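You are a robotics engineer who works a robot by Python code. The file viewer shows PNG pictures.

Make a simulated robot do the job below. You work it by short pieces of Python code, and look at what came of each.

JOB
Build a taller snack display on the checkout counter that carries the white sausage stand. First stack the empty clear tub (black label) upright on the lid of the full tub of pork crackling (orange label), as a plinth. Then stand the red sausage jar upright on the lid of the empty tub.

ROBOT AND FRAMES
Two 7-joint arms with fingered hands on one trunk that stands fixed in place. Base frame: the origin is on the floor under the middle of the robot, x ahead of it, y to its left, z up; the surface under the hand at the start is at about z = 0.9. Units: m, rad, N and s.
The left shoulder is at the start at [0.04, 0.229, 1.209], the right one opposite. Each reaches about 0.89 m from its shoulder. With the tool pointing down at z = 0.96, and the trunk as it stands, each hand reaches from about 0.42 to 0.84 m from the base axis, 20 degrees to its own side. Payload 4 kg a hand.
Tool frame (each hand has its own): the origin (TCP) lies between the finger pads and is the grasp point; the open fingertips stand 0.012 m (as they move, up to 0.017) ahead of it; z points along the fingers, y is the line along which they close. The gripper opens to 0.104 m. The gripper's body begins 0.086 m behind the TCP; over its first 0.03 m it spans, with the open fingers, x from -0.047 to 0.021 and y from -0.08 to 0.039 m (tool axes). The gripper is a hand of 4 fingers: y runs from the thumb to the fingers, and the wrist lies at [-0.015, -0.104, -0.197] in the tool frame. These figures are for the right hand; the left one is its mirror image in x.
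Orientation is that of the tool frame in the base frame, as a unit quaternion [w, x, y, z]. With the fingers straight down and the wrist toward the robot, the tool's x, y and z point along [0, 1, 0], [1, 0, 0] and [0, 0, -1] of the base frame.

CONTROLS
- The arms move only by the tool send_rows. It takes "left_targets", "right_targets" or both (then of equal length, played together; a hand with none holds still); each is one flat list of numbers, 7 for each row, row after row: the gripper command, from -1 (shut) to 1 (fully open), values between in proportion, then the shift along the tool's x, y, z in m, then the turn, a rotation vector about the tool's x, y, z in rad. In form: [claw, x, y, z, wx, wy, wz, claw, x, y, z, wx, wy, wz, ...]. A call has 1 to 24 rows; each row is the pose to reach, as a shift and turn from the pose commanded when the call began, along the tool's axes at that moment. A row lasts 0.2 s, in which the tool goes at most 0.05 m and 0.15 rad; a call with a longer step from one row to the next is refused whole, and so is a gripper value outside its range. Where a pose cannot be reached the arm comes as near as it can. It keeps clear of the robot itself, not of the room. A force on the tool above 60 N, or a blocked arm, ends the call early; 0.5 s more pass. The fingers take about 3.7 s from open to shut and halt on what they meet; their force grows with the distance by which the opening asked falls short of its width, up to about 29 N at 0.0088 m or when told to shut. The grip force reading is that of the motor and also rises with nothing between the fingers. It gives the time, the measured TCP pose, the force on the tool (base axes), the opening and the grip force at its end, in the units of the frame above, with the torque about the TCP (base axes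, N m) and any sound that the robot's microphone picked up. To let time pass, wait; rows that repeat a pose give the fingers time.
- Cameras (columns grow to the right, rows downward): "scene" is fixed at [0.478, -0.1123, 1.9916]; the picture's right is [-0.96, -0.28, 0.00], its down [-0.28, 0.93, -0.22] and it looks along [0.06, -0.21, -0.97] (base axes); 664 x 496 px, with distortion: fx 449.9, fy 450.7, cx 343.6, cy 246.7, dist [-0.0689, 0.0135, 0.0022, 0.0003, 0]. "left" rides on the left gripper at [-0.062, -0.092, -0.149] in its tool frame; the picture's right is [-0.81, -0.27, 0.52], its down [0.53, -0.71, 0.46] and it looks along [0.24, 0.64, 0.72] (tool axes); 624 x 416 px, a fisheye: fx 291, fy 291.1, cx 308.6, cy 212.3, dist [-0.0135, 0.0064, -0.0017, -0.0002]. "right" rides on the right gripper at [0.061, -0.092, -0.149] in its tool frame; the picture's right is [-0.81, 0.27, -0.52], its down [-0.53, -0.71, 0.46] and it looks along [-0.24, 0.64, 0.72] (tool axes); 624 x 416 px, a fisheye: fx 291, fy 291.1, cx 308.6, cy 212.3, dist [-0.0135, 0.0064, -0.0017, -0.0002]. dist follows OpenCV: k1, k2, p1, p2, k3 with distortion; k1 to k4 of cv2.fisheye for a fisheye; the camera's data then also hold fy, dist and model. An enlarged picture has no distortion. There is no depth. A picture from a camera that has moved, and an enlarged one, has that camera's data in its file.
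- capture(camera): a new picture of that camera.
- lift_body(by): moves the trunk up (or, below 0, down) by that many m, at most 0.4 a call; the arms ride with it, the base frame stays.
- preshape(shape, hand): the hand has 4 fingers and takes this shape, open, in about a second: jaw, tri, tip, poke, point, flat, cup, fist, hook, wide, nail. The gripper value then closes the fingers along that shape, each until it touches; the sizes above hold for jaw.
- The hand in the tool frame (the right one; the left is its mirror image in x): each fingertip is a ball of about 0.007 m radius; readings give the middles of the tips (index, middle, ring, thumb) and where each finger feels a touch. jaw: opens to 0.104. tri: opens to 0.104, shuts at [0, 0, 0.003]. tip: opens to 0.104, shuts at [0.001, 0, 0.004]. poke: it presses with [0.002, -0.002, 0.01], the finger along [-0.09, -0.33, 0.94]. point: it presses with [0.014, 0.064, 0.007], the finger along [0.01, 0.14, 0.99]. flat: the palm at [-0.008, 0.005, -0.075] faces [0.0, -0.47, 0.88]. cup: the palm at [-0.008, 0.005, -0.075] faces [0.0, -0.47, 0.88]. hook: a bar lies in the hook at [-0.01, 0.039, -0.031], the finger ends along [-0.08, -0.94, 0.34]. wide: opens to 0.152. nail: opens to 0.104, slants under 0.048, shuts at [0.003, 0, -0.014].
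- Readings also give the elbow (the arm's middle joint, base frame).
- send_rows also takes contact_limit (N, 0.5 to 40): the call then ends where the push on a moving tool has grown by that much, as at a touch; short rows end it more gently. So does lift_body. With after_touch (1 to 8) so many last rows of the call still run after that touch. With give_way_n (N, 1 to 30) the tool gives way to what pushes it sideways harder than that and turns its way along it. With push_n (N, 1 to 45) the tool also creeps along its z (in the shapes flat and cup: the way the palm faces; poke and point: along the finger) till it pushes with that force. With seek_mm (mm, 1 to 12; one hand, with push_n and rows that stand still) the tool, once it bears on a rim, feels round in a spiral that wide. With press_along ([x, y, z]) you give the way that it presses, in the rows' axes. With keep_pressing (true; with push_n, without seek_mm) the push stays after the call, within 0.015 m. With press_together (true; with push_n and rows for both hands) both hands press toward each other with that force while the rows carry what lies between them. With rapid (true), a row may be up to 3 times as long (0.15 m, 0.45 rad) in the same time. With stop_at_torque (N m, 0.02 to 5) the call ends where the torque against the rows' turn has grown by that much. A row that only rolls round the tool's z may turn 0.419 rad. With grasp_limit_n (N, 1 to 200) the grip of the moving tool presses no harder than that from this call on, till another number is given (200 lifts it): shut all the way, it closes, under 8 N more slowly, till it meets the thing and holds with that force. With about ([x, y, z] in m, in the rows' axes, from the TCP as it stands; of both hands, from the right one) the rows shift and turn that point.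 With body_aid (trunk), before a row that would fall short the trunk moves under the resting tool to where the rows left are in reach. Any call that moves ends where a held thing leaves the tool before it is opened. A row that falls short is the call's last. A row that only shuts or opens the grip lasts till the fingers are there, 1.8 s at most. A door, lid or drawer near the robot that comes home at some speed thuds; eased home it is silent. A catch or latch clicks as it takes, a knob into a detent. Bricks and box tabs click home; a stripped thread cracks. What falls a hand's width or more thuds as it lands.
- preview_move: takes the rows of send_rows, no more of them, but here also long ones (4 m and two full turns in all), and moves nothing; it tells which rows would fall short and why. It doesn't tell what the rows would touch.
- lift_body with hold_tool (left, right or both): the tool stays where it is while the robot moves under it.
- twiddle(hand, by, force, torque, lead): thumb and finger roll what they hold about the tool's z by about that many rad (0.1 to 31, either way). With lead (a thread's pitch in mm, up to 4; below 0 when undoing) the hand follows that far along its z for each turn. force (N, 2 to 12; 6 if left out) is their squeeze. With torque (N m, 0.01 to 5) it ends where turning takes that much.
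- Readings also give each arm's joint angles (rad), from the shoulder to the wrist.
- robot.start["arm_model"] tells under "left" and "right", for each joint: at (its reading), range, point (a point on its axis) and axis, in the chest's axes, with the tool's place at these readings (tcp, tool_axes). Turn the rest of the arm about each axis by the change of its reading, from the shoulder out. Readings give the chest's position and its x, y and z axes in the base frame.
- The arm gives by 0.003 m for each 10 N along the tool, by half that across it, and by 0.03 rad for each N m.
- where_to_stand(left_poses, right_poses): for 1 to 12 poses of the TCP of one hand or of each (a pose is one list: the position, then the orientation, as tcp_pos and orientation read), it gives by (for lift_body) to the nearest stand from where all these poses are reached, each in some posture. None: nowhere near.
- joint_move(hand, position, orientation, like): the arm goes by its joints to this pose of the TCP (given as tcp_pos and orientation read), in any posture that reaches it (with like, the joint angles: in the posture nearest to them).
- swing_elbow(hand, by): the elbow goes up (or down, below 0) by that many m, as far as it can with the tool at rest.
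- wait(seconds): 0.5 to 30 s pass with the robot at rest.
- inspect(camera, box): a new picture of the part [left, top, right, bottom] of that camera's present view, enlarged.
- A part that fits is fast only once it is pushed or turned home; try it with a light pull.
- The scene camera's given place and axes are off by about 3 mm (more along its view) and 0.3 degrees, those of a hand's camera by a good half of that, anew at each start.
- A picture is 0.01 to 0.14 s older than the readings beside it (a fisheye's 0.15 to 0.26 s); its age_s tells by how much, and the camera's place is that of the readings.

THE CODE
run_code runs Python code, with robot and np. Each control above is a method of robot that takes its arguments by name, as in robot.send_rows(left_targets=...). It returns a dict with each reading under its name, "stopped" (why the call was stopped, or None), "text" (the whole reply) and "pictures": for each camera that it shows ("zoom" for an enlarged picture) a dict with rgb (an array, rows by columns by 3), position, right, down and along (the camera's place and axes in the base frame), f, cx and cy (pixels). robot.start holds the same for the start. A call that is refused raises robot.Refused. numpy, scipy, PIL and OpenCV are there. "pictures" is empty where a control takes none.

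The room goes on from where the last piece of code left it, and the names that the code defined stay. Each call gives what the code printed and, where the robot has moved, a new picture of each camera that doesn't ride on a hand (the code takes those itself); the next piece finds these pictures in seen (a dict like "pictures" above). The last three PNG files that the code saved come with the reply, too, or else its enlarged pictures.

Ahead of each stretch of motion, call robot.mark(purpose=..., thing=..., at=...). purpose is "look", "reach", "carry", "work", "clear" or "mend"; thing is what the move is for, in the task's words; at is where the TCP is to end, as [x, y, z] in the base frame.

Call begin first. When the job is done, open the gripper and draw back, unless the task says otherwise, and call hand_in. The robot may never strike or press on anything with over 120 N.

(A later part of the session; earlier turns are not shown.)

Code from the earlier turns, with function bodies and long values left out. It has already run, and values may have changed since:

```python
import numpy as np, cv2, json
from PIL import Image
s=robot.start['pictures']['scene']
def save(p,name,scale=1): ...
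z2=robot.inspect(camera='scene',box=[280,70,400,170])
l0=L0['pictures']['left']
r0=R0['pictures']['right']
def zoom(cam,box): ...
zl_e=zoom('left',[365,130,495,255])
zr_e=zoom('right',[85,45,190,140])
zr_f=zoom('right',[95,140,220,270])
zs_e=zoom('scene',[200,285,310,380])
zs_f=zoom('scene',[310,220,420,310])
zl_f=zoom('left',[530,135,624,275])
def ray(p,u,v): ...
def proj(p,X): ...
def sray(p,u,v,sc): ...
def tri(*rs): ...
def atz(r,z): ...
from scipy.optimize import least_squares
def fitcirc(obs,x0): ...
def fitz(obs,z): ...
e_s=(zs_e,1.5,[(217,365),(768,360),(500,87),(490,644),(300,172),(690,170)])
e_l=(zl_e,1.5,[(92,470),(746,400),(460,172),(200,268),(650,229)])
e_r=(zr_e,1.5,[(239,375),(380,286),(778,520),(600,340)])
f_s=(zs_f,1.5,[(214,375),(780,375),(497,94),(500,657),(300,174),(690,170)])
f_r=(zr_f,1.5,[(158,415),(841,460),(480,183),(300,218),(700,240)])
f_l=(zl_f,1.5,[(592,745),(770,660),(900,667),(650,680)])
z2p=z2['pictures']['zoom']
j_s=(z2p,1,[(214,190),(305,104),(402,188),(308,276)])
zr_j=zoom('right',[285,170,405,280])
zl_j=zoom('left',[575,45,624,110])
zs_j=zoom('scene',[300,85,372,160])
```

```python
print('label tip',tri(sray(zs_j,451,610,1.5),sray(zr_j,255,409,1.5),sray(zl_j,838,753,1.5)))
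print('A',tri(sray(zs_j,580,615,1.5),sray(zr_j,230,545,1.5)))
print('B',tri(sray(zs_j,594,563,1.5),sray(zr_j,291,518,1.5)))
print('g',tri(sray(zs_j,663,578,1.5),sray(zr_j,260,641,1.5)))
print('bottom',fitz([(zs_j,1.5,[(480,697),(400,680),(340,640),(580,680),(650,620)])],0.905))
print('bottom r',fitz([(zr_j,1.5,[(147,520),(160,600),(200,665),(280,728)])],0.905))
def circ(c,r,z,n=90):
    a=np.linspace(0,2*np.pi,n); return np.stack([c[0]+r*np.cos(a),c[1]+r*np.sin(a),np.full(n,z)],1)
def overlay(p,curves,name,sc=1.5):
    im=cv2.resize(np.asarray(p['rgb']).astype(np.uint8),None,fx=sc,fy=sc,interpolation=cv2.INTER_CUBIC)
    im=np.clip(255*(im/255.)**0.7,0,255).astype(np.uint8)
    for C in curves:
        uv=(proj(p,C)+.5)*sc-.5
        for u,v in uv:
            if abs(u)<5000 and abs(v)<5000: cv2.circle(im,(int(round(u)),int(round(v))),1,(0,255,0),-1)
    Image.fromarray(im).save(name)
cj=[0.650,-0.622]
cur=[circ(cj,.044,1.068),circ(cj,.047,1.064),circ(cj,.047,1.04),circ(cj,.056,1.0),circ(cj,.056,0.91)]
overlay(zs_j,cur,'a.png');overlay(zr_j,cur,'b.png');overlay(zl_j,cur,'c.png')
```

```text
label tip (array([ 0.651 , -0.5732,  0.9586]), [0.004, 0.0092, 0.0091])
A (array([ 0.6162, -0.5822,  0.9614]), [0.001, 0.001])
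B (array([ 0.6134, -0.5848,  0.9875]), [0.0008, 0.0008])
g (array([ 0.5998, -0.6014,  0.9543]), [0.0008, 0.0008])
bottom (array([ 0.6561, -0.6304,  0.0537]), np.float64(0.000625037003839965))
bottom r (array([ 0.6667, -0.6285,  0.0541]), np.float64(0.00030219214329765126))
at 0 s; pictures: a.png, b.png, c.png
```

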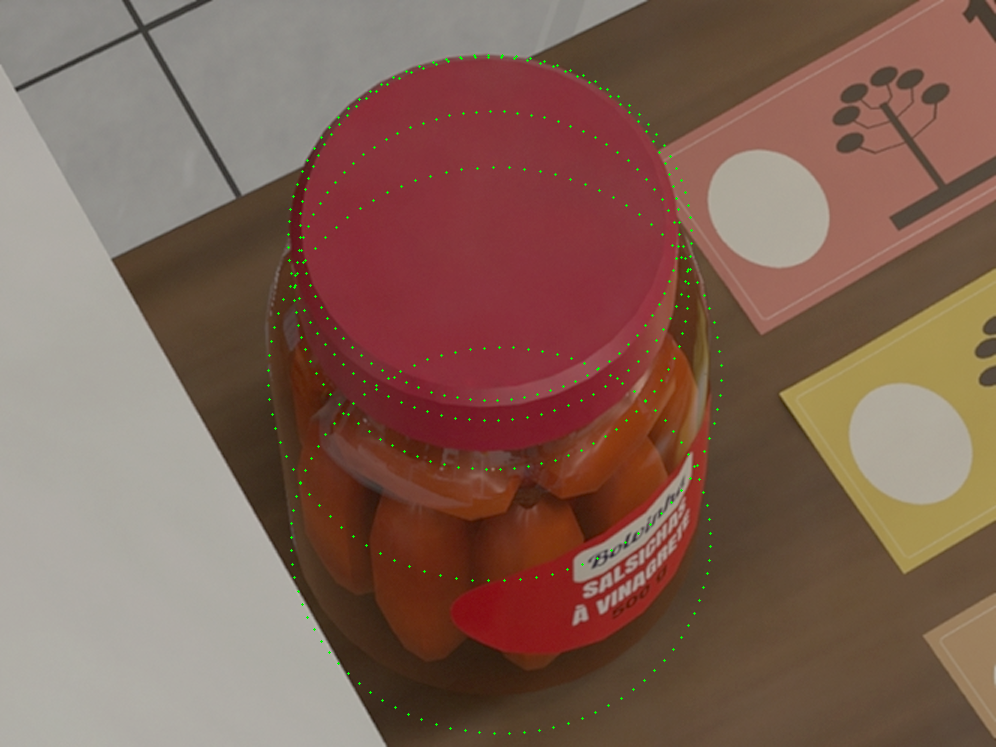

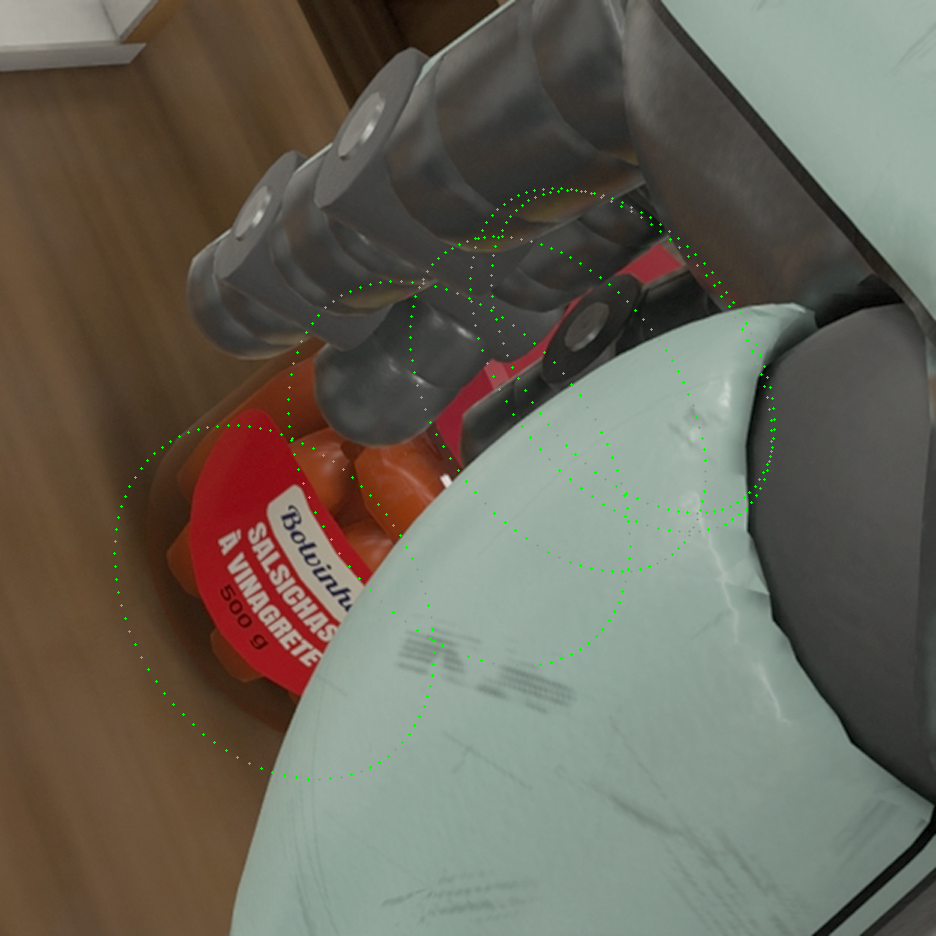

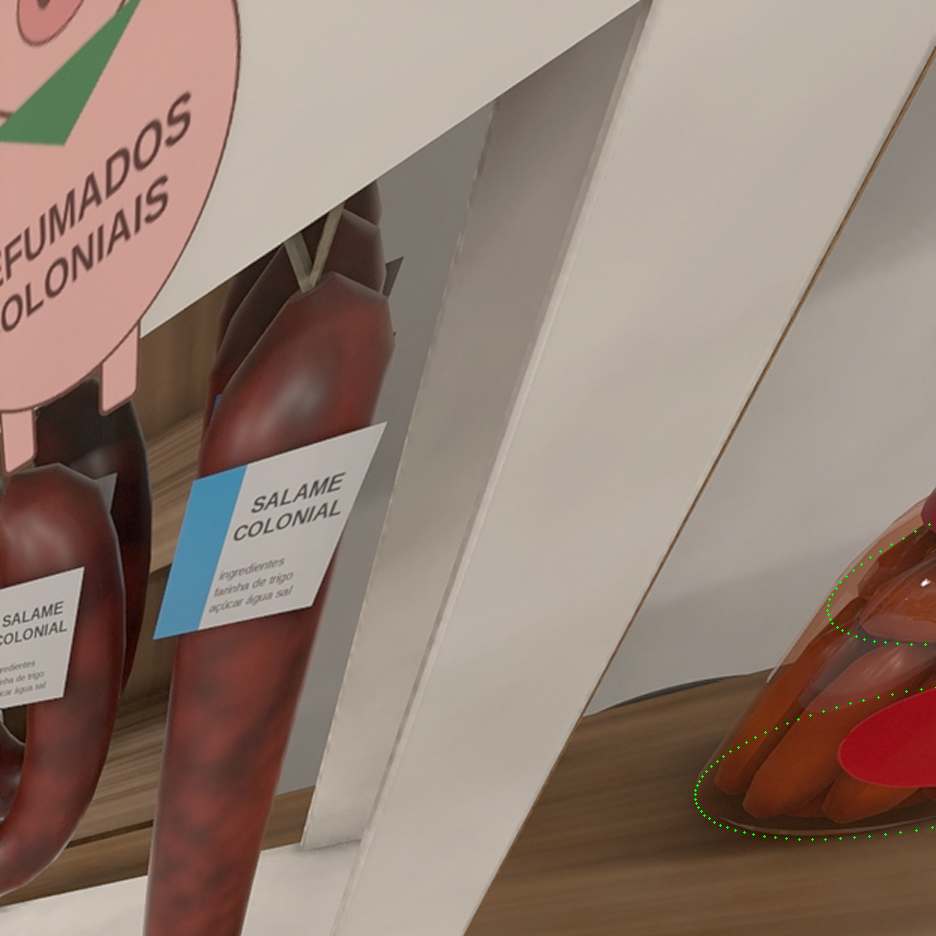

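```python
ce=np.array([0.678,-0.092]); cf=np.array([0.4865,-0.304])
def tubc(c,z0=0.902): return [circ(c,.077,z0+.094),circ(c,.077,z0+.086),circ(c,.072,z0+.08),circ(c,.068,z0+.045),circ(c,.064,z0+.004)]
overlay(zr_e,tubc(ce),'a.png');overlay(zl_e,tubc(ce),'b.png')
zr_d=zoom('right',[170,280,330,416]); zs_d=zoom('scene',[390,130,560,245])
im=Image.new('RGB',(624+664,624)); im.paste(Image.fromarray(zr_d['rgb']),(0,0)); im.paste(Image.fromarray(zs_d['rgb']),(624,0)); im=Image.fromarray((255*(np.array(im)/255.)**.6).astype(np.uint8)); im.save('c.png')
print('red knob',tri(sray(s,849,362,2),sray(r0,531,624,2)))
print('ridge', [atz(sray(s,412,497,2),z) for z in (1.40,1.44,1.48)])
```

```text
red knob (array([ 0.4082, -0.5212,  1.0308]), [0.0016, 0.0016])
ridge [array([ 0.6953, -0.1869,  1.4   ]), array([ 0.6806, -0.1818,  1.44  ]), array([ 0.6659, -0.1768,  1.48  ])]
at 0 s; pictures: a.png, b.png, c.png
```

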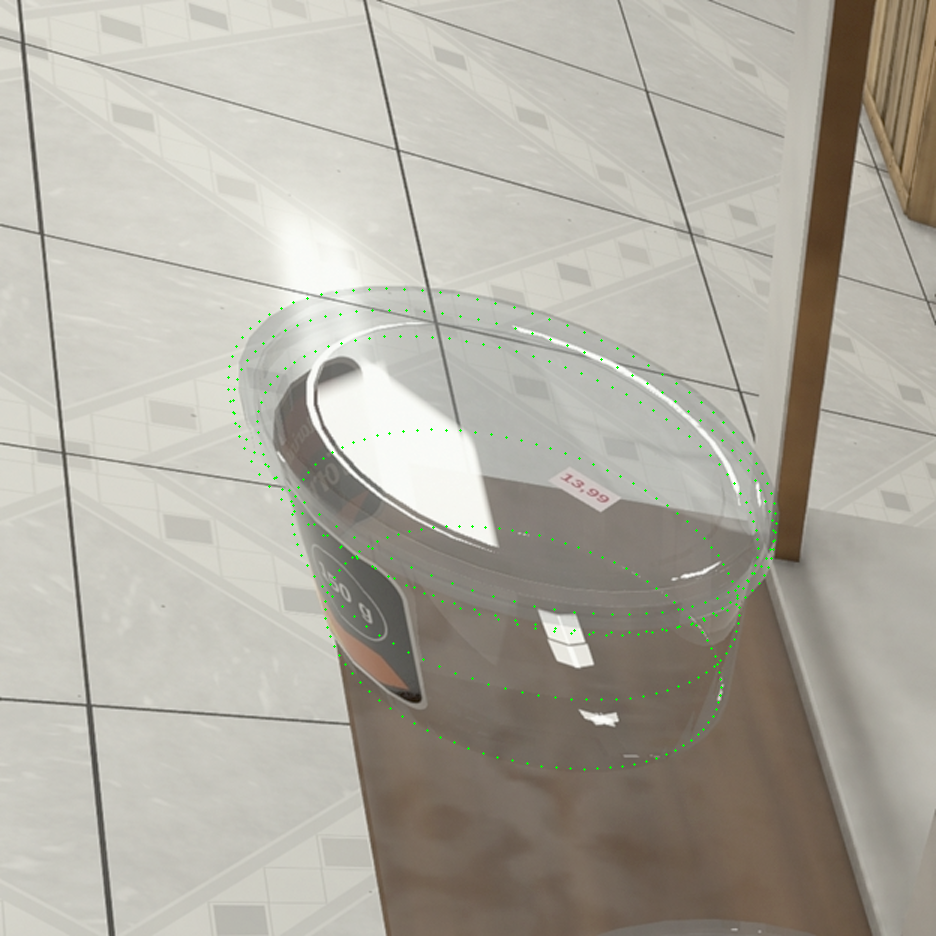

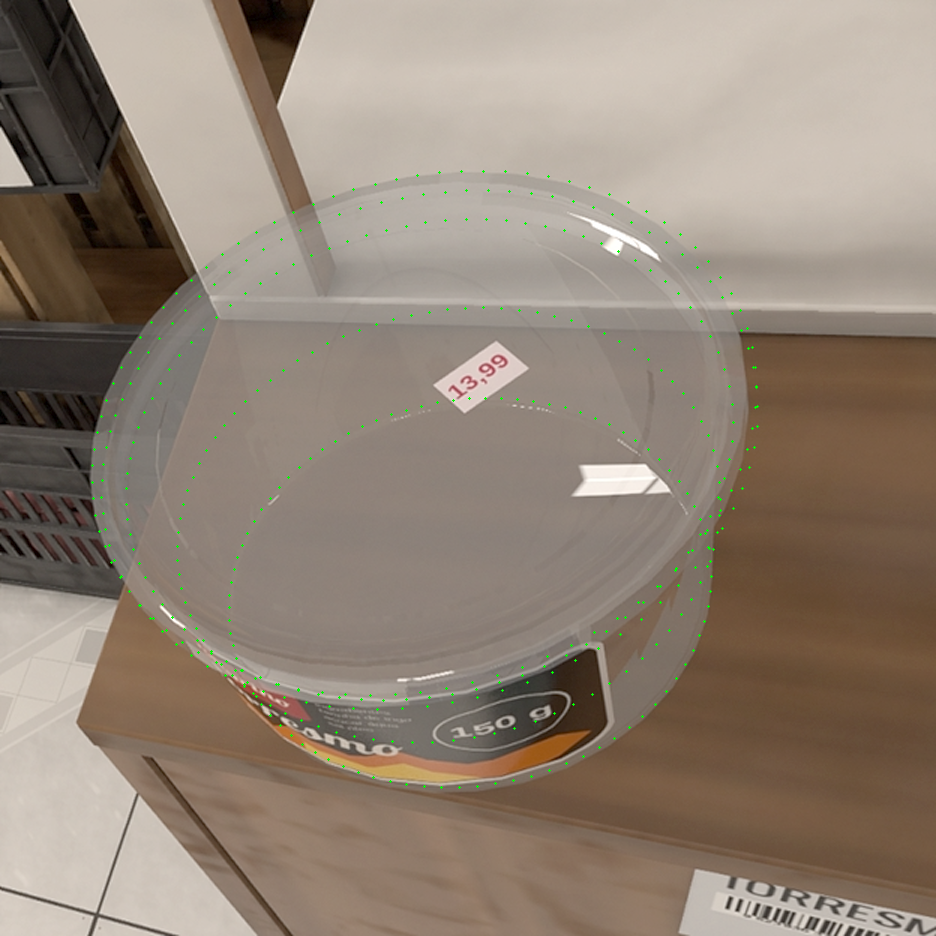

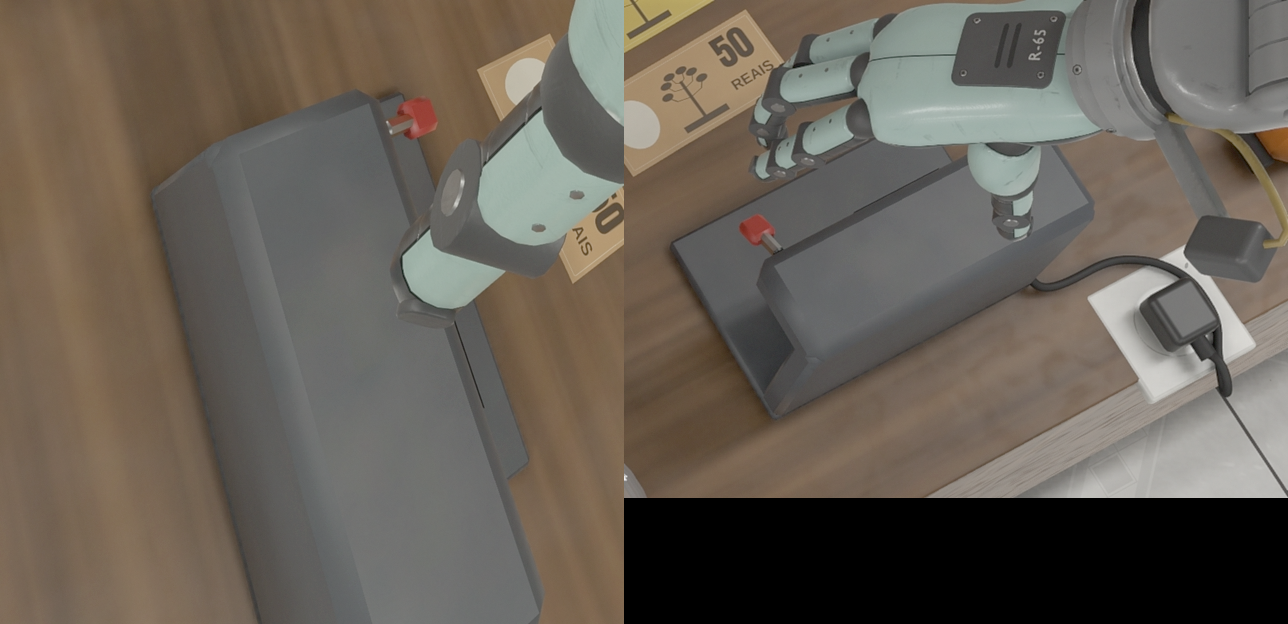

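```python
from scipy.spatial.transform import Rotation as Rot, Slerp
print('dev top corner',tri(ray(zs_d,762-624,266),ray(zr_d,360,91)), tri(ray(zs_d,806-624,357),ray(zr_d,212,148)))
for uv in [(762,266),(806,357),(1092,208),(1045,140),(775,255)]: print(atz(ray(zs_d,uv[0]-624,uv[1]),1.035))
AM=robot.start['arm_model']
def q2R(q): return Rot.from_quat([q[1],q[2],q[3],q[0]]).as_matrix()
def R2q(R):
    q=Rot.from_matrix(R).as_quat(); return [q[3],q[0],q[1],q[2]]
st=robot.start
def fk(h,q,st_=None):
    st_=st_ or st
    m=AM[h]; R=np.eye(3); t=np.zeros(3); pts=[]
    for i in range(7):
        p=np.array(m['point'][i]); a=np.array(m['axis'][i]); a/=np.linalg.norm(a)
        pts.append(R@p+t)
        Ri=Rot.from_rotvec(a*(q[i]-m['at'][i])).as_matrix()
        t=R@(p-Ri@p)+t; R=R@Ri
    tcp=R@np.array(m['tcp'])+t; T=R@np.array(m['tool_axes']).T
    C=np.array(st_['chest axes']).T; c=np.array(st_['chest position'])
    return C@tcp+c, Rot.from_matrix(C@T).as_matrix(), np.array(pts)@C.T+c
for h in ('left','right'):
    p,R,pts=fk(h,st[h+'_joint angles']); print(h,p,st[h+'_tcp_pos'],R,pts,sep='\n')
```

```text
dev top corner (array([ 0.3997, -0.4906,  1.0503]), [0.002, 0.002]) (array([ 0.3606, -0.4499,  1.038 ]), [0.0009, 0.0009])
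[ 0.3991 -0.4988  1.035 ]
[ 0.3607 -0.4518  1.035 ]
[ 0.2198 -0.5901  1.035 ]
[ 0.2557 -0.6248  1.035 ]
[ 0.3934 -0.5077  1.035 ]
left
[0.505  0.0411 1.2217]
[0.5221, 0.0422, 1.2134]
[[-0.0021  0.9999  0.0141]
 [ 1.      0.0021  0.0006]
 [ 0.0006  0.0141 -0.9999]]
[[0.0397 0.1576 1.2095]
 [0.0397 0.2285 1.2095]
 [0.1245 0.275  1.2461]
 [0.3329 0.3565 1.341 ]
 [0.372  0.2643 1.3742]
 [0.3977 0.0557 1.4174]
 [0.4314 0.0558 1.374 ]]
right
[ 0.3558 -0.4682  1.2434]
[0.3728, -0.4683, 1.2383]
[[ 0.0042  0.9999  0.0121]
 [ 1.     -0.0043  0.0083]
 [ 0.0083  0.012  -0.9999]]
[[ 0.0397 -0.1583  1.2095]
 [ 0.0397 -0.2293  1.2095]
 [ 0.0168 -0.3289  1.2247]
 [-0.0123 -0.5642  1.2784]
 [ 0.0744 -0.5574  1.3379]
 [ 0.2488 -0.4844  1.4392]
 [ 0.2825 -0.4841  1.3957]]
at 0 s; pictures: none, as the robot has not moved
```

```python
def ori(h,head,pitch=0.):
    hd=np.radians(head); pt=np.radians(pitch)
    z=np.array([np.cos(hd)*np.cos(pt),np.sin(hd)*np.cos(pt),-np.sin(pt)])
    left=np.array([-np.sin(hd),np.cos(hd),0])
    y=left if h=='left' else -left
    return np.stack([np.cross(y,z),y,z],1)
cur={h:(np.array(st[h+'_tcp_pos']),q2R(st[h+'_orientation'])) for h in ('left','right')}
def rows(h,poses,grips,base=None):
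    p0,R0=base or cur[h]; out=[]
    if np.isscalar(grips): grips=[grips]*len(poses)
    for (p,R),g in zip(poses,grips):
        out+= [float(g),*map(float,R0.T@(np.array(p)-p0)),*map(float,Rot.from_matrix(R0.T@R).as_rotvec())]
    return out
for hd,hd2 in ((-45,-45),(-55,-60),(-55,-70),(-65,-70)):
    R=ori('left',hd); a=R[:,2]; R2=ori('left',hd2); a2=R2[:,2]
    g=np.array([*ce,0.954])-0.012*a; pl=np.array([*cf,1.05])-0.012*a2
    poses=[(g-0.11*a,R),(g,R),(g+[-.02,.02,.12],R),(pl+[0,0,.02],R2),(pl,R2),(pl-0.12*a2,R2)]
    r=robot.preview_move(left_targets=rows('left',poses,1)); print(hd,hd2,r['text'])
print(r.keys())
```

```text
-45 -45 every row is in reach
left fingertips at the last pose, as now bent (base frame): [[0.435, -0.172, 1.057], [0.436, -0.172, 1.04], [0.434, -0.169, 1.023], [0.351, -0.254, 1.05]]
-55 -60 every row is in reach
left fingertips at the last pose, as now bent (base frame): [[0.471, -0.164, 1.057], [0.472, -0.164, 1.04], [0.471, -0.16, 1.023], [0.369, -0.221, 1.05]]
-55 -70 every row is in reach
left fingertips at the last pose, as now bent (base frame): [[0.495, -0.163, 1.057], [0.497, -0.164, 1.04], [0.496, -0.16, 1.023], [0.385, -0.203, 1.05]]
-65 -70 every row is in reach
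left fingertips at the last pose, as now bent (base frame): [[0.495, -0.163, 1.057], [0.497, -0.164, 1.04], [0.496, -0.16, 1.023], [0.385, -0.203, 1.05]]
dict_keys(['stopped', 'text', 'every row is in reach', 'left fingertips at the last pose, as now bent (base frame)', 'pictures'])
at 0 s; pictures: scene
```

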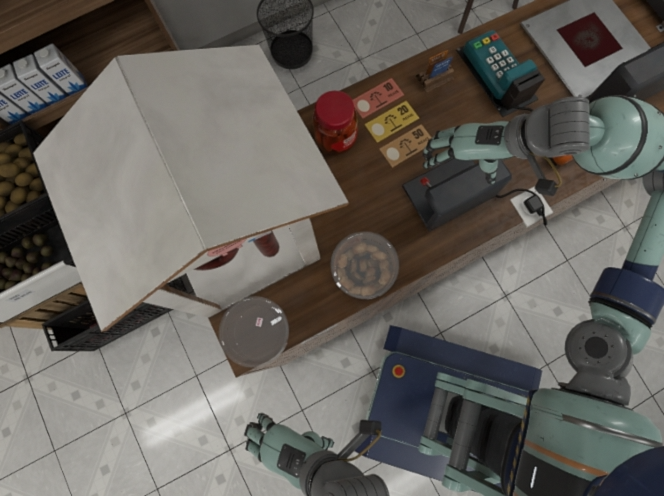

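```python
from math import comb
def bez(P,t):
    P=np.array(P,float); n=len(P)-1
    return sum(comb(n,i)*(1-t)**(n-i)*t**i*P[i] for i in range(n+1))
def ease(n,a=3,b=3):
    v=np.ones(n)
    for i in range(n):
        v[i]=min(1,(i+1)/(a+1) if a else 1,(n-i)/(b+1) if b else 1)
    return np.cumsum(v)/v.sum()
def path(P,R0,R1,n,a=3,b=3,r0=0.,r1=1.):
    ts=np.linspace(0,1,400); X=np.array([bez(P,t) for t in ts]); L=np.r_[0,np.cumsum(np.linalg.norm(np.diff(X,axis=0),axis=1))]+ts*1e-9
    sl=Slerp([0,1],Rot.from_matrix([R0,R1]))
    return [(bez(P,np.interp(u*L[-1],L,ts)),sl(np.clip((u-r0)/(r1-r0),0,1)).as_matrix()) for u in ease(n,a,b)]
def steps(h,poses):
    ps=[cur[h]]+list(poses)
    return max(np.linalg.norm(b[0]-a[0]) for a,b in zip(ps,ps[1:])), max(Rot.from_matrix(a[1].T@b[1]).magnitude() for a,b in zip(ps,ps[1:]))
def show(r,h):
    print('stopped:',r['stopped'])
    o='right' if h=='left' else 'left'
    print('\n'.join(l for l in r['text'].split('\n') if not l.startswith(o)))
def go(h,poses,grips,**kw):
    global st
    r=robot.send_rows(**{h+'_targets':rows(h,poses,grips)},**kw); st=r
    m=(np.array(r[h+'_tcp_pos']),q2R(r[h+'_orientation']))
    if r['stopped'] or np.linalg.norm(m[0]-poses[-1][0])>0.008: cur[h]=m
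    else: cur[h]=(np.array(poses[-1][0]),poses[-1][1])
    show(r,h); return r
RL=ori('left',-55); aL=RL[:,2]
pre=np.array([*ce,0.954])-0.105*aL
p0,R0_=cur['left']
P=path([p0,p0+[0.01,0.01,-0.12],pre-0.07*aL,pre],R0_,RL,15,2,2)
print(steps('left',P),pre)
print(robot.preview_move(left_targets=rows('left',P,1))['text'])
robot.mark(purpose='reach',thing='empty clear tub (black label)',at=[*map(float,np.array([*ce,0.954])-0.012*aL)])
r=robot.preshape(shape='wide',hand='left'); show(r,'left')
r=go('left',P,1)
l1=robot.capture(camera='left')['pictures']['left']
overlay(l1,tubc(ce),'a.png',2)
zs1=zoom('scene',[190,280,410,445]); overlay(zs1,tubc(ce),'b.png',1.7)
```

```text
(np.float64(0.023204783834856194), 0.12779569119070847) [ 0.6178 -0.006   0.954 ]
every row is in reach
left fingertips at the last pose, as now bent (base frame): [[0.665, 0.025, 0.961], [0.667, 0.025, 0.944], [0.665, 0.029, 0.927], [0.569, -0.041, 0.955]]
stopped: None
time_s: 0.9
left_tcp_pos: [0.5213, 0.0419, 1.2128]
left_orientation: [0.0, 0.707, 0.707, 0.001]
left_force: [-0.3, 0.4, 0.4]
left_ft_torque: [0.02, -0.02, -0.02]
left_gripper_width: 0.1506
left_grasp_force: 0.2
left_shape: wide
left_fingertips: [[-0.0063, 0.0818, -0.0142], [0.0109, 0.08, -0.0108], [0.028, 0.0788, -0.0131], [0.0006, -0.083, -0.0151]]
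left_joint angles: [1.977, 0.468, -1.428, 1.843, 1.36, -1.658, 1.351]
left_elbow: [0.3352, 0.3564, 1.3406]
trunk travel left (down, up): [-0.415, 0.092]
chest position: [0.0157, -0.0003, 1.2091]
chest axes: [[0.9999, 0.0, -0.0133], [0.0, 1.0, -0.0001], [0.0133, 0.0001, 0.9999]]
stopped: None
time_s: 5.0
left_tcp_pos: [0.616, -0.0059, 0.9565]
left_orientation: [0.629, 0.326, 0.626, -0.326]
left_force: [0.9, -0.5, -0.2]
left_ft_torque: [0.01, 0.02, -0.04]
left_gripper_width: 0.1519
left_grasp_force: 0.1
left_shape: wide
left_fingertips: [[-0.0057, 0.0829, -0.0146], [0.0107, 0.0834, -0.0137], [0.0283, 0.0839, -0.0173], [0.0006, -0.083, -0.0151]]
left_joint angles: [0.447, 0.384, -0.899, 1.758, -0.778, -0.616, 2.882]
left_elbow: [0.1981, 0.3368, 0.9203]
left joints allow a turn about the tool's z of: [0.175, -2.793]
trunk travel left (down, up): [-0.415, 0.092]
chest position: [0.0158, -0.0004, 1.2091]
chest axes: [[0.9999, -0.0001, -0.0133], [0.0001, 1.0, 0.0], [0.0133, 0.0, 0.9999]]
at 5 s; pictures: scene, a.png, b.png
```

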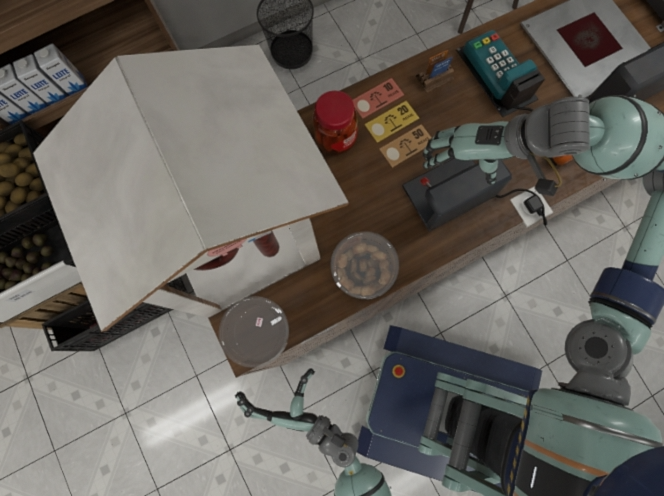

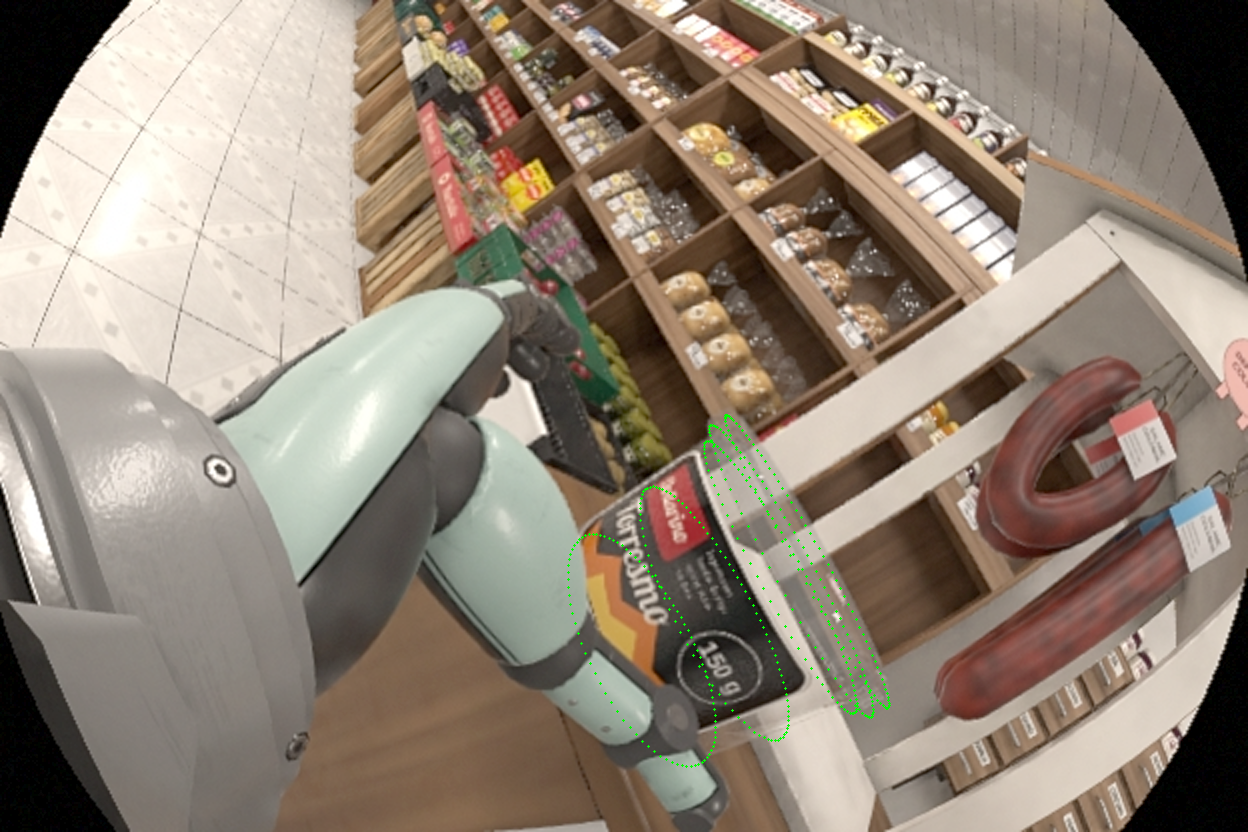

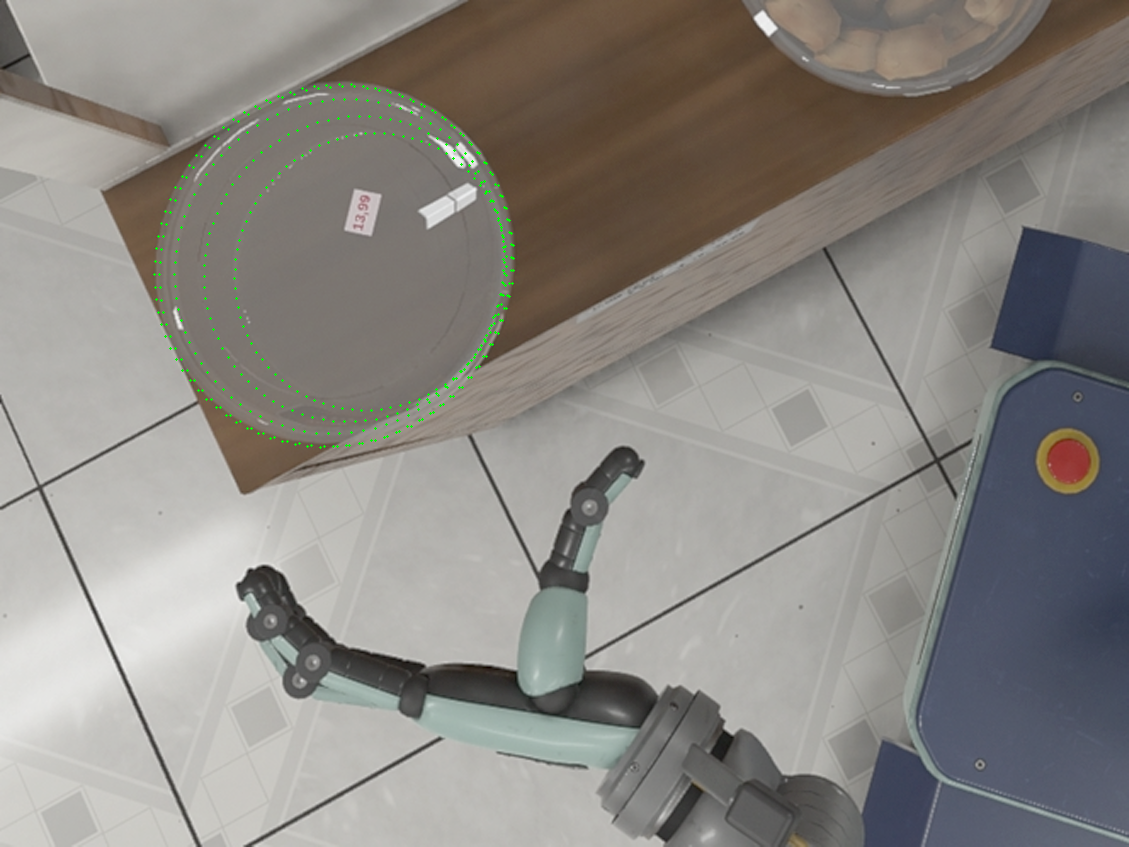

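```python
pm=np.array(st['left_tcp_pos']);Rm=q2R(st['left_orientation'])
for nm,uv in dict(thumbtip=(622,463),thumb_ip=(589,507),t1=(572,500),t2=(540,575),t3=(523,620),t4=(518,660),tbase=(550,700),palm=(470,665),mcp=(415,690),f1=(400,660),f2=(335,645),pip=(314,662),dip=(268,622),f3=(292,600),tip=(260,582)).items():
    print(nm,Rm.T@(atz(sray(zs1,*uv,1.7),0.96)-pm))
tips=np.array(st['left_fingertips'])@Rm.T+pm
print((proj(zs1,tips)+.5)*1.7-.5)
cs=[tips]
for c in (0.005,0.015):
    cc=pm+c*Rm[:,2]; cs.append(circ(cc,0.069,0.96))
overlay(zs1,cs,'b.png',1.7)
zl1=zoom('left',[275,195,455,395]); overlay(zl1,tubc(ce),'a.png',1.7)
```

```text
thumbtip [-0.0037 -0.089  -0.0142]
thumb_ip [-0.0037 -0.0697 -0.0273]
t1 [-0.0037 -0.0635 -0.0222]
t2 [-0.0038 -0.041  -0.0477]
t3 [-0.0038 -0.0286 -0.0631]
t4 [-0.0038 -0.0217 -0.0781]
tbase [-0.0039 -0.03   -0.098 ]
palm [-0.0038 -0.0015 -0.0734]
mcp [-0.0037  0.0238 -0.0757]
f1 [-0.0037  0.0265 -0.0619]
f2 [-0.0036  0.0514 -0.0471]
pip [-0.0036  0.0619 -0.0509]
dip [-0.0035  0.0763 -0.0288]
f3 [-0.0035  0.064  -0.0234]
tip [-0.0034  0.0751 -0.0118]
[[243.2625 595.1507]
 [250.2773 589.4668]
 [260.383  593.6915]
 [610.3558 469.0224]]
at 5 s; pictures: b.png, a.png
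```

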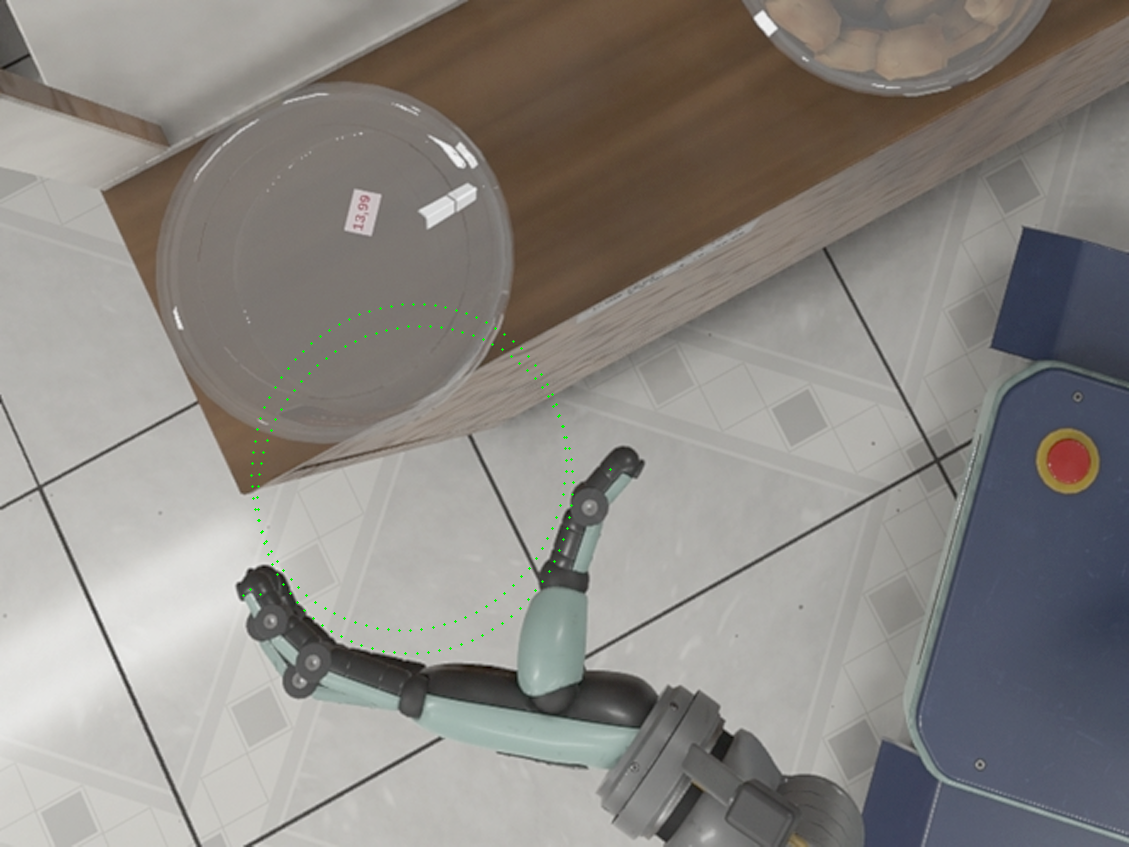

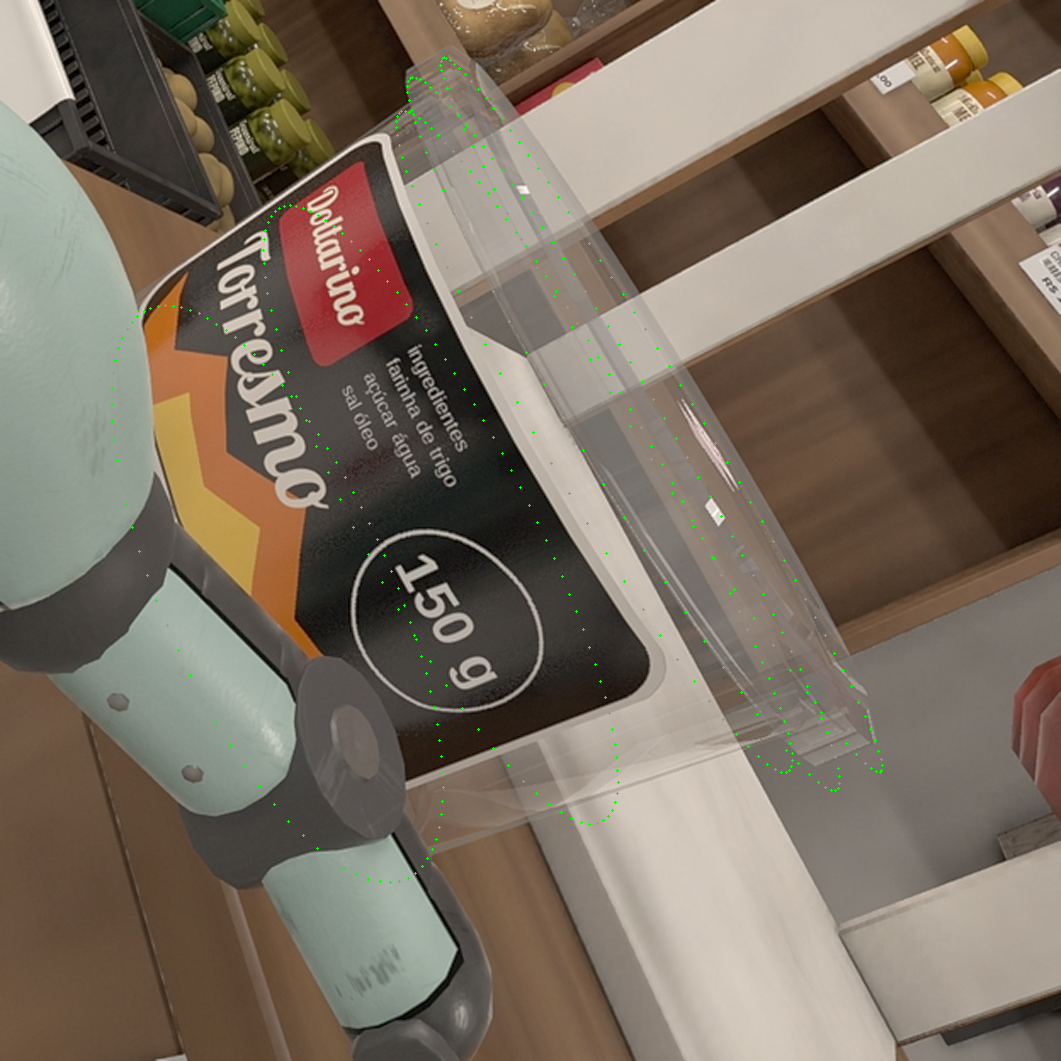

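```python
def tang(r,c):
    o,d=r; dh=d[:2]/np.linalg.norm(d[:2]); v=np.array(c[:2])-o[:2]
    t=v@dh; return abs(dh[0]*v[1]-dh[1]*v[0]), o[2]+t*d[2]/np.linalg.norm(d[:2])
tl=[sray(zl1,425,57,1.7),sray(zl1,840,752,1.7)]
tb=[sray(zl1,260,203,1.7),sray(zl1,600,795,1.7)]
rs=[sray(p,u,v,sc) for p,sc,pts in (e_l,e_r) for u,v in pts]
rs_s=[sray(zs_e,u,v,1.5) for u,v in e_s[2]]
def f(x):
    return [np.hypot(*(atz(r,x[2])[:2]-x[:2]))-x[3] for r in rs]+[3*(tang(r,x)[0]-x[3]) for r in tl]+[np.hypot(*(atz(r,x[2])[:2]+x[4:6]-x[:2]))-x[3] for r in rs_s]
o=least_squares(f,[.68,-.09,1,.076,0,0]); print(o.x,o.fun)
print([tang(r,o.x) for r in tl+tb])
print('top/bot of lid',tang(sray(zl1,873,738,1.7),o.x),tang(sray(zl1,808,765,1.7),o.x),tang(sray(zl1,445,47,1.7),o.x),tang(sray(zl1,406,72,1.7),o.x))
print(Rm.T@(np.array([*o.x[:2],.956])-pm))
print('scene offset at thumb',tips[3]-atz(sray(zs1,622,463,1.7),tips[3][2]))
print('thumb tip in hand cam',(proj(l1,tips)+.5)*2-.5)
```

```text
[ 0.6819 -0.0906  0.9936  0.0766  0.0038  0.0028] [-0.0018  0.002   0.0002 -0.0007 -0.0006 -0.0004  0.0019  0.0004 -0.0008
  0.     -0.001   0.0003  0.0013  0.0003  0.0005  0.0008 -0.0005]
[(np.float64(0.07659015896850647), np.float64(0.9928133046435983)), (np.float64(0.0762544747454199), np.float64(0.9915648752748828)), (np.float64(0.06854707264913665), np.float64(0.9433974457040994)), (np.float64(0.06803389830233735), np.float64(0.9484462822436267))]
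top/bot of lid (np.float64(0.07624845658408606), np.float64(0.9976778005235786)) (np.float64(0.0761846828512407), np.float64(0.9855998736136049)) (np.float64(0.07611739514838227), np.float64(0.9975557921590118)) (np.float64(0.0760341566091459), np.float64(0.9875930351149275))
[0.0009 0.0052 0.1072]
scene offset at thumb [0.0042 0.0039 0.    ]
thumb tip in hand cam [[556.9878 335.6844]
 [525.7596 359.9421]
 [486.8698 379.3344]
 [687.9489 793.7929]]
at 5 s; pictures: none, as the robot has not moved
```

```python
ce=np.array([0.682,-0.090]); cf=np.array([0.489,-0.3025]); soff=np.array([0.004,0.003,0])
g=np.array([*ce,0.953])-0.010*aL-0.004*RL[:,1]
P=path([cur['left'][0],g],RL,RL,7,1,4); print(steps('left',P),g)
r=go('left',P,1)
def szoom(box):
    p=zoom('scene',box); p['position']=p['position']+soff; return p
zs2=szoom([190,280,340,400]); overlay(zs2,[circ(ce,.0765,.994)],'b.png',1.7)
l2=robot.capture(camera='left')['pictures']['left']; save(l2,'a.png',2)
```

```text
(np.float64(0.02125825936964429), 1.4974237920886765e-16) [ 0.673  -0.0841  0.953 ]
stopped: None
time_s: 6.7
left_tcp_pos: [0.6713, -0.0843, 0.9551]
left_orientation: [0.629, 0.326, 0.626, -0.326]
left_force: [0.2, 0.5, 0.5]
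left_ft_torque: [0.02, 0.02, 0.01]
left_gripper_width: 0.1519
left_grasp_force: 0.1
left_shape: wide
left_fingertips: [[-0.0057, 0.0829, -0.0146], [0.0107, 0.0834, -0.0137], [0.0283, 0.0839, -0.0173], [0.0006, -0.083, -0.0151]]
left_joint angles: [0.51, 0.066, -0.789, 1.426, -0.866, -0.487, 2.791]
left_elbow: [0.2261, 0.2297, 0.9176]
left joints allow a turn about the tool's z of: [0.175, -2.967]
trunk travel left (down, up): [-0.415, 0.092]
chest position: [0.0159, -0.0005, 1.2091]
chest axes: [[0.9999, -0.0001, -0.0134], [0.0001, 1.0, 0.0001], [0.0134, -0.0001, 0.9999]]
at 7 s; pictures: scene, b.png, a.png
```

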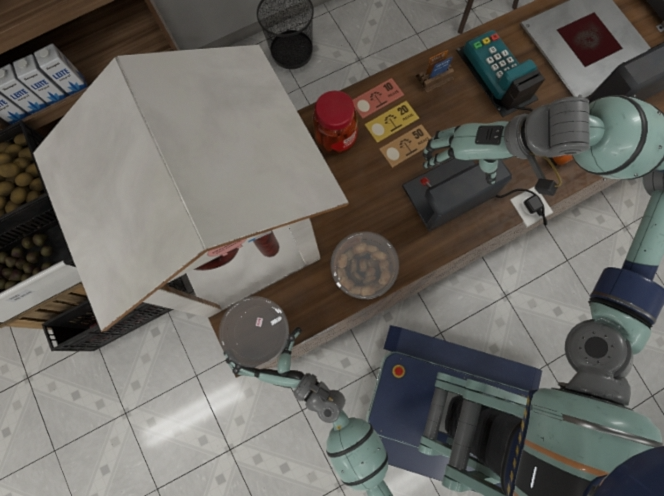

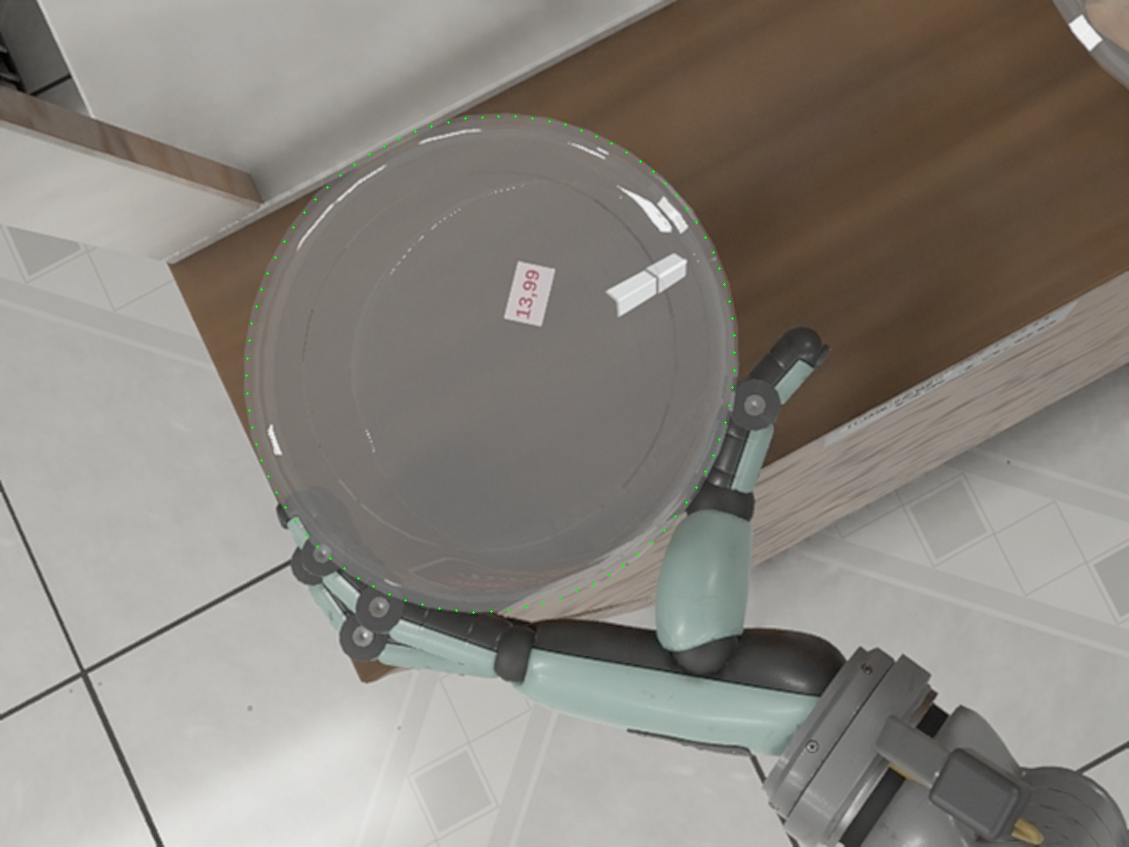

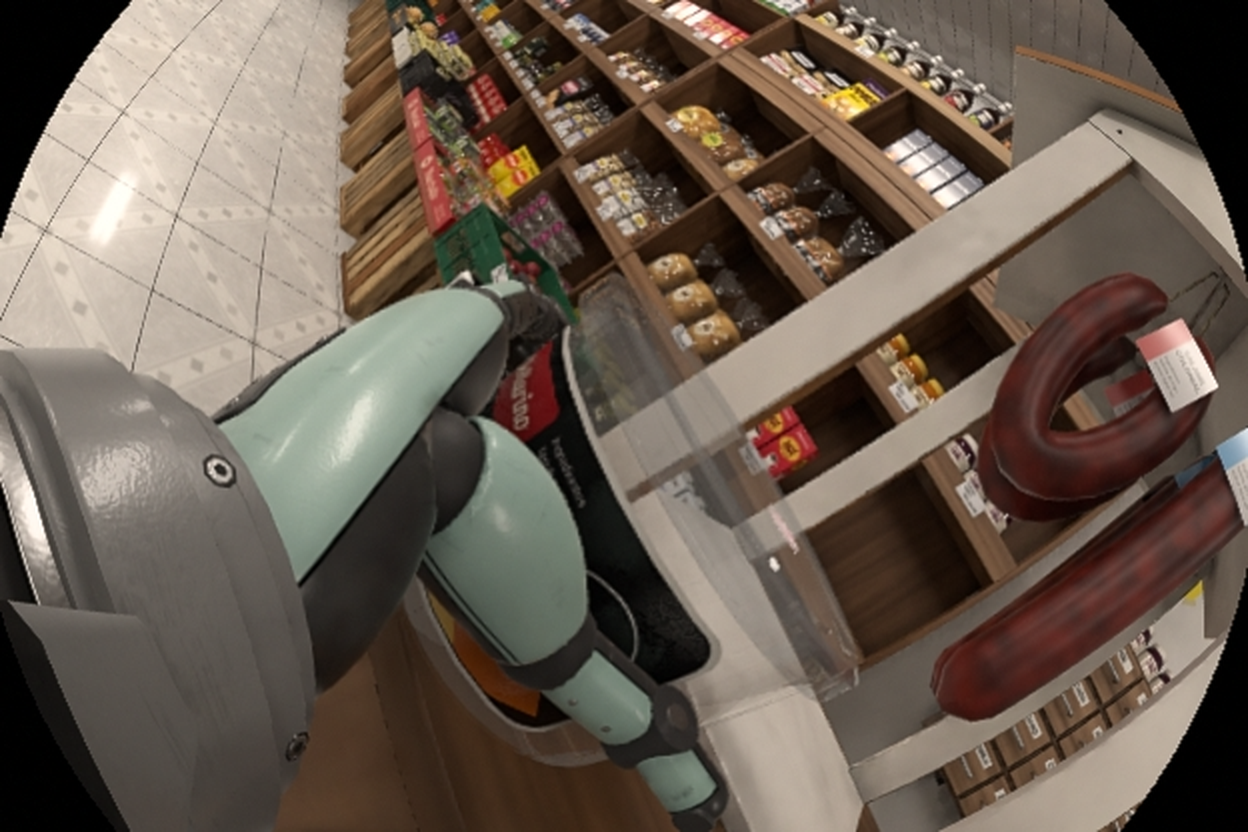

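```python
g2=g+0.003*aL
GL=0.62
r=go('left',[(g2,RL)]*3,[1,GL,GL],grasp_limit_n=7)
zs3=szoom([190,280,340,400]); overlay(zs3,[circ(ce,.0765,.994)],'b.png',1.7)
l3=robot.capture(camera='left')['pictures']['left']; save(l3,'a.png',2)
```

```text
stopped: stopped in row 3 (left hand): the held thing left the tool; the commanded pose is now the measured one
time_s: 8.0
left_tcp_pos: [0.6742, -0.0875, 0.954]
left_orientation: [0.629, 0.326, 0.626, -0.326]
left_force: [0.0, -0.1, 0.5]
left_mean force: [0.02, 0.36, 0.11]
left_ft_torque: [0.0, -0.03, -0.01]
left_gripper_width: 0.1342
left_grasp_force: 0.1
left_shape: wide
left_fingertips: [[-0.0057, 0.0722, -0.0065], [0.011, 0.0735, -0.0058], [0.0283, 0.0704, -0.0064], [0.0001, -0.0726, -0.0061]]
left_joint angles: [0.513, 0.058, -0.785, 1.412, -0.873, -0.482, 2.794]
left_elbow: [0.2267, 0.227, 0.9157]
left joints allow a turn about the tool's z of: [0.175, -3.316]
trunk travel left (down, up): [-0.414, 0.092]
chest position: [0.0158, -0.0004, 1.2091]
chest axes: [[0.9999, 0.0, -0.0133], [0.0, 1.0, 0.0], [0.0133, 0.0, 0.9999]]
stopped in row 3 (left hand): the held thing left the tool; the commanded pose is now the measured one
at 8 s; pictures: scene, b.png, a.png
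```

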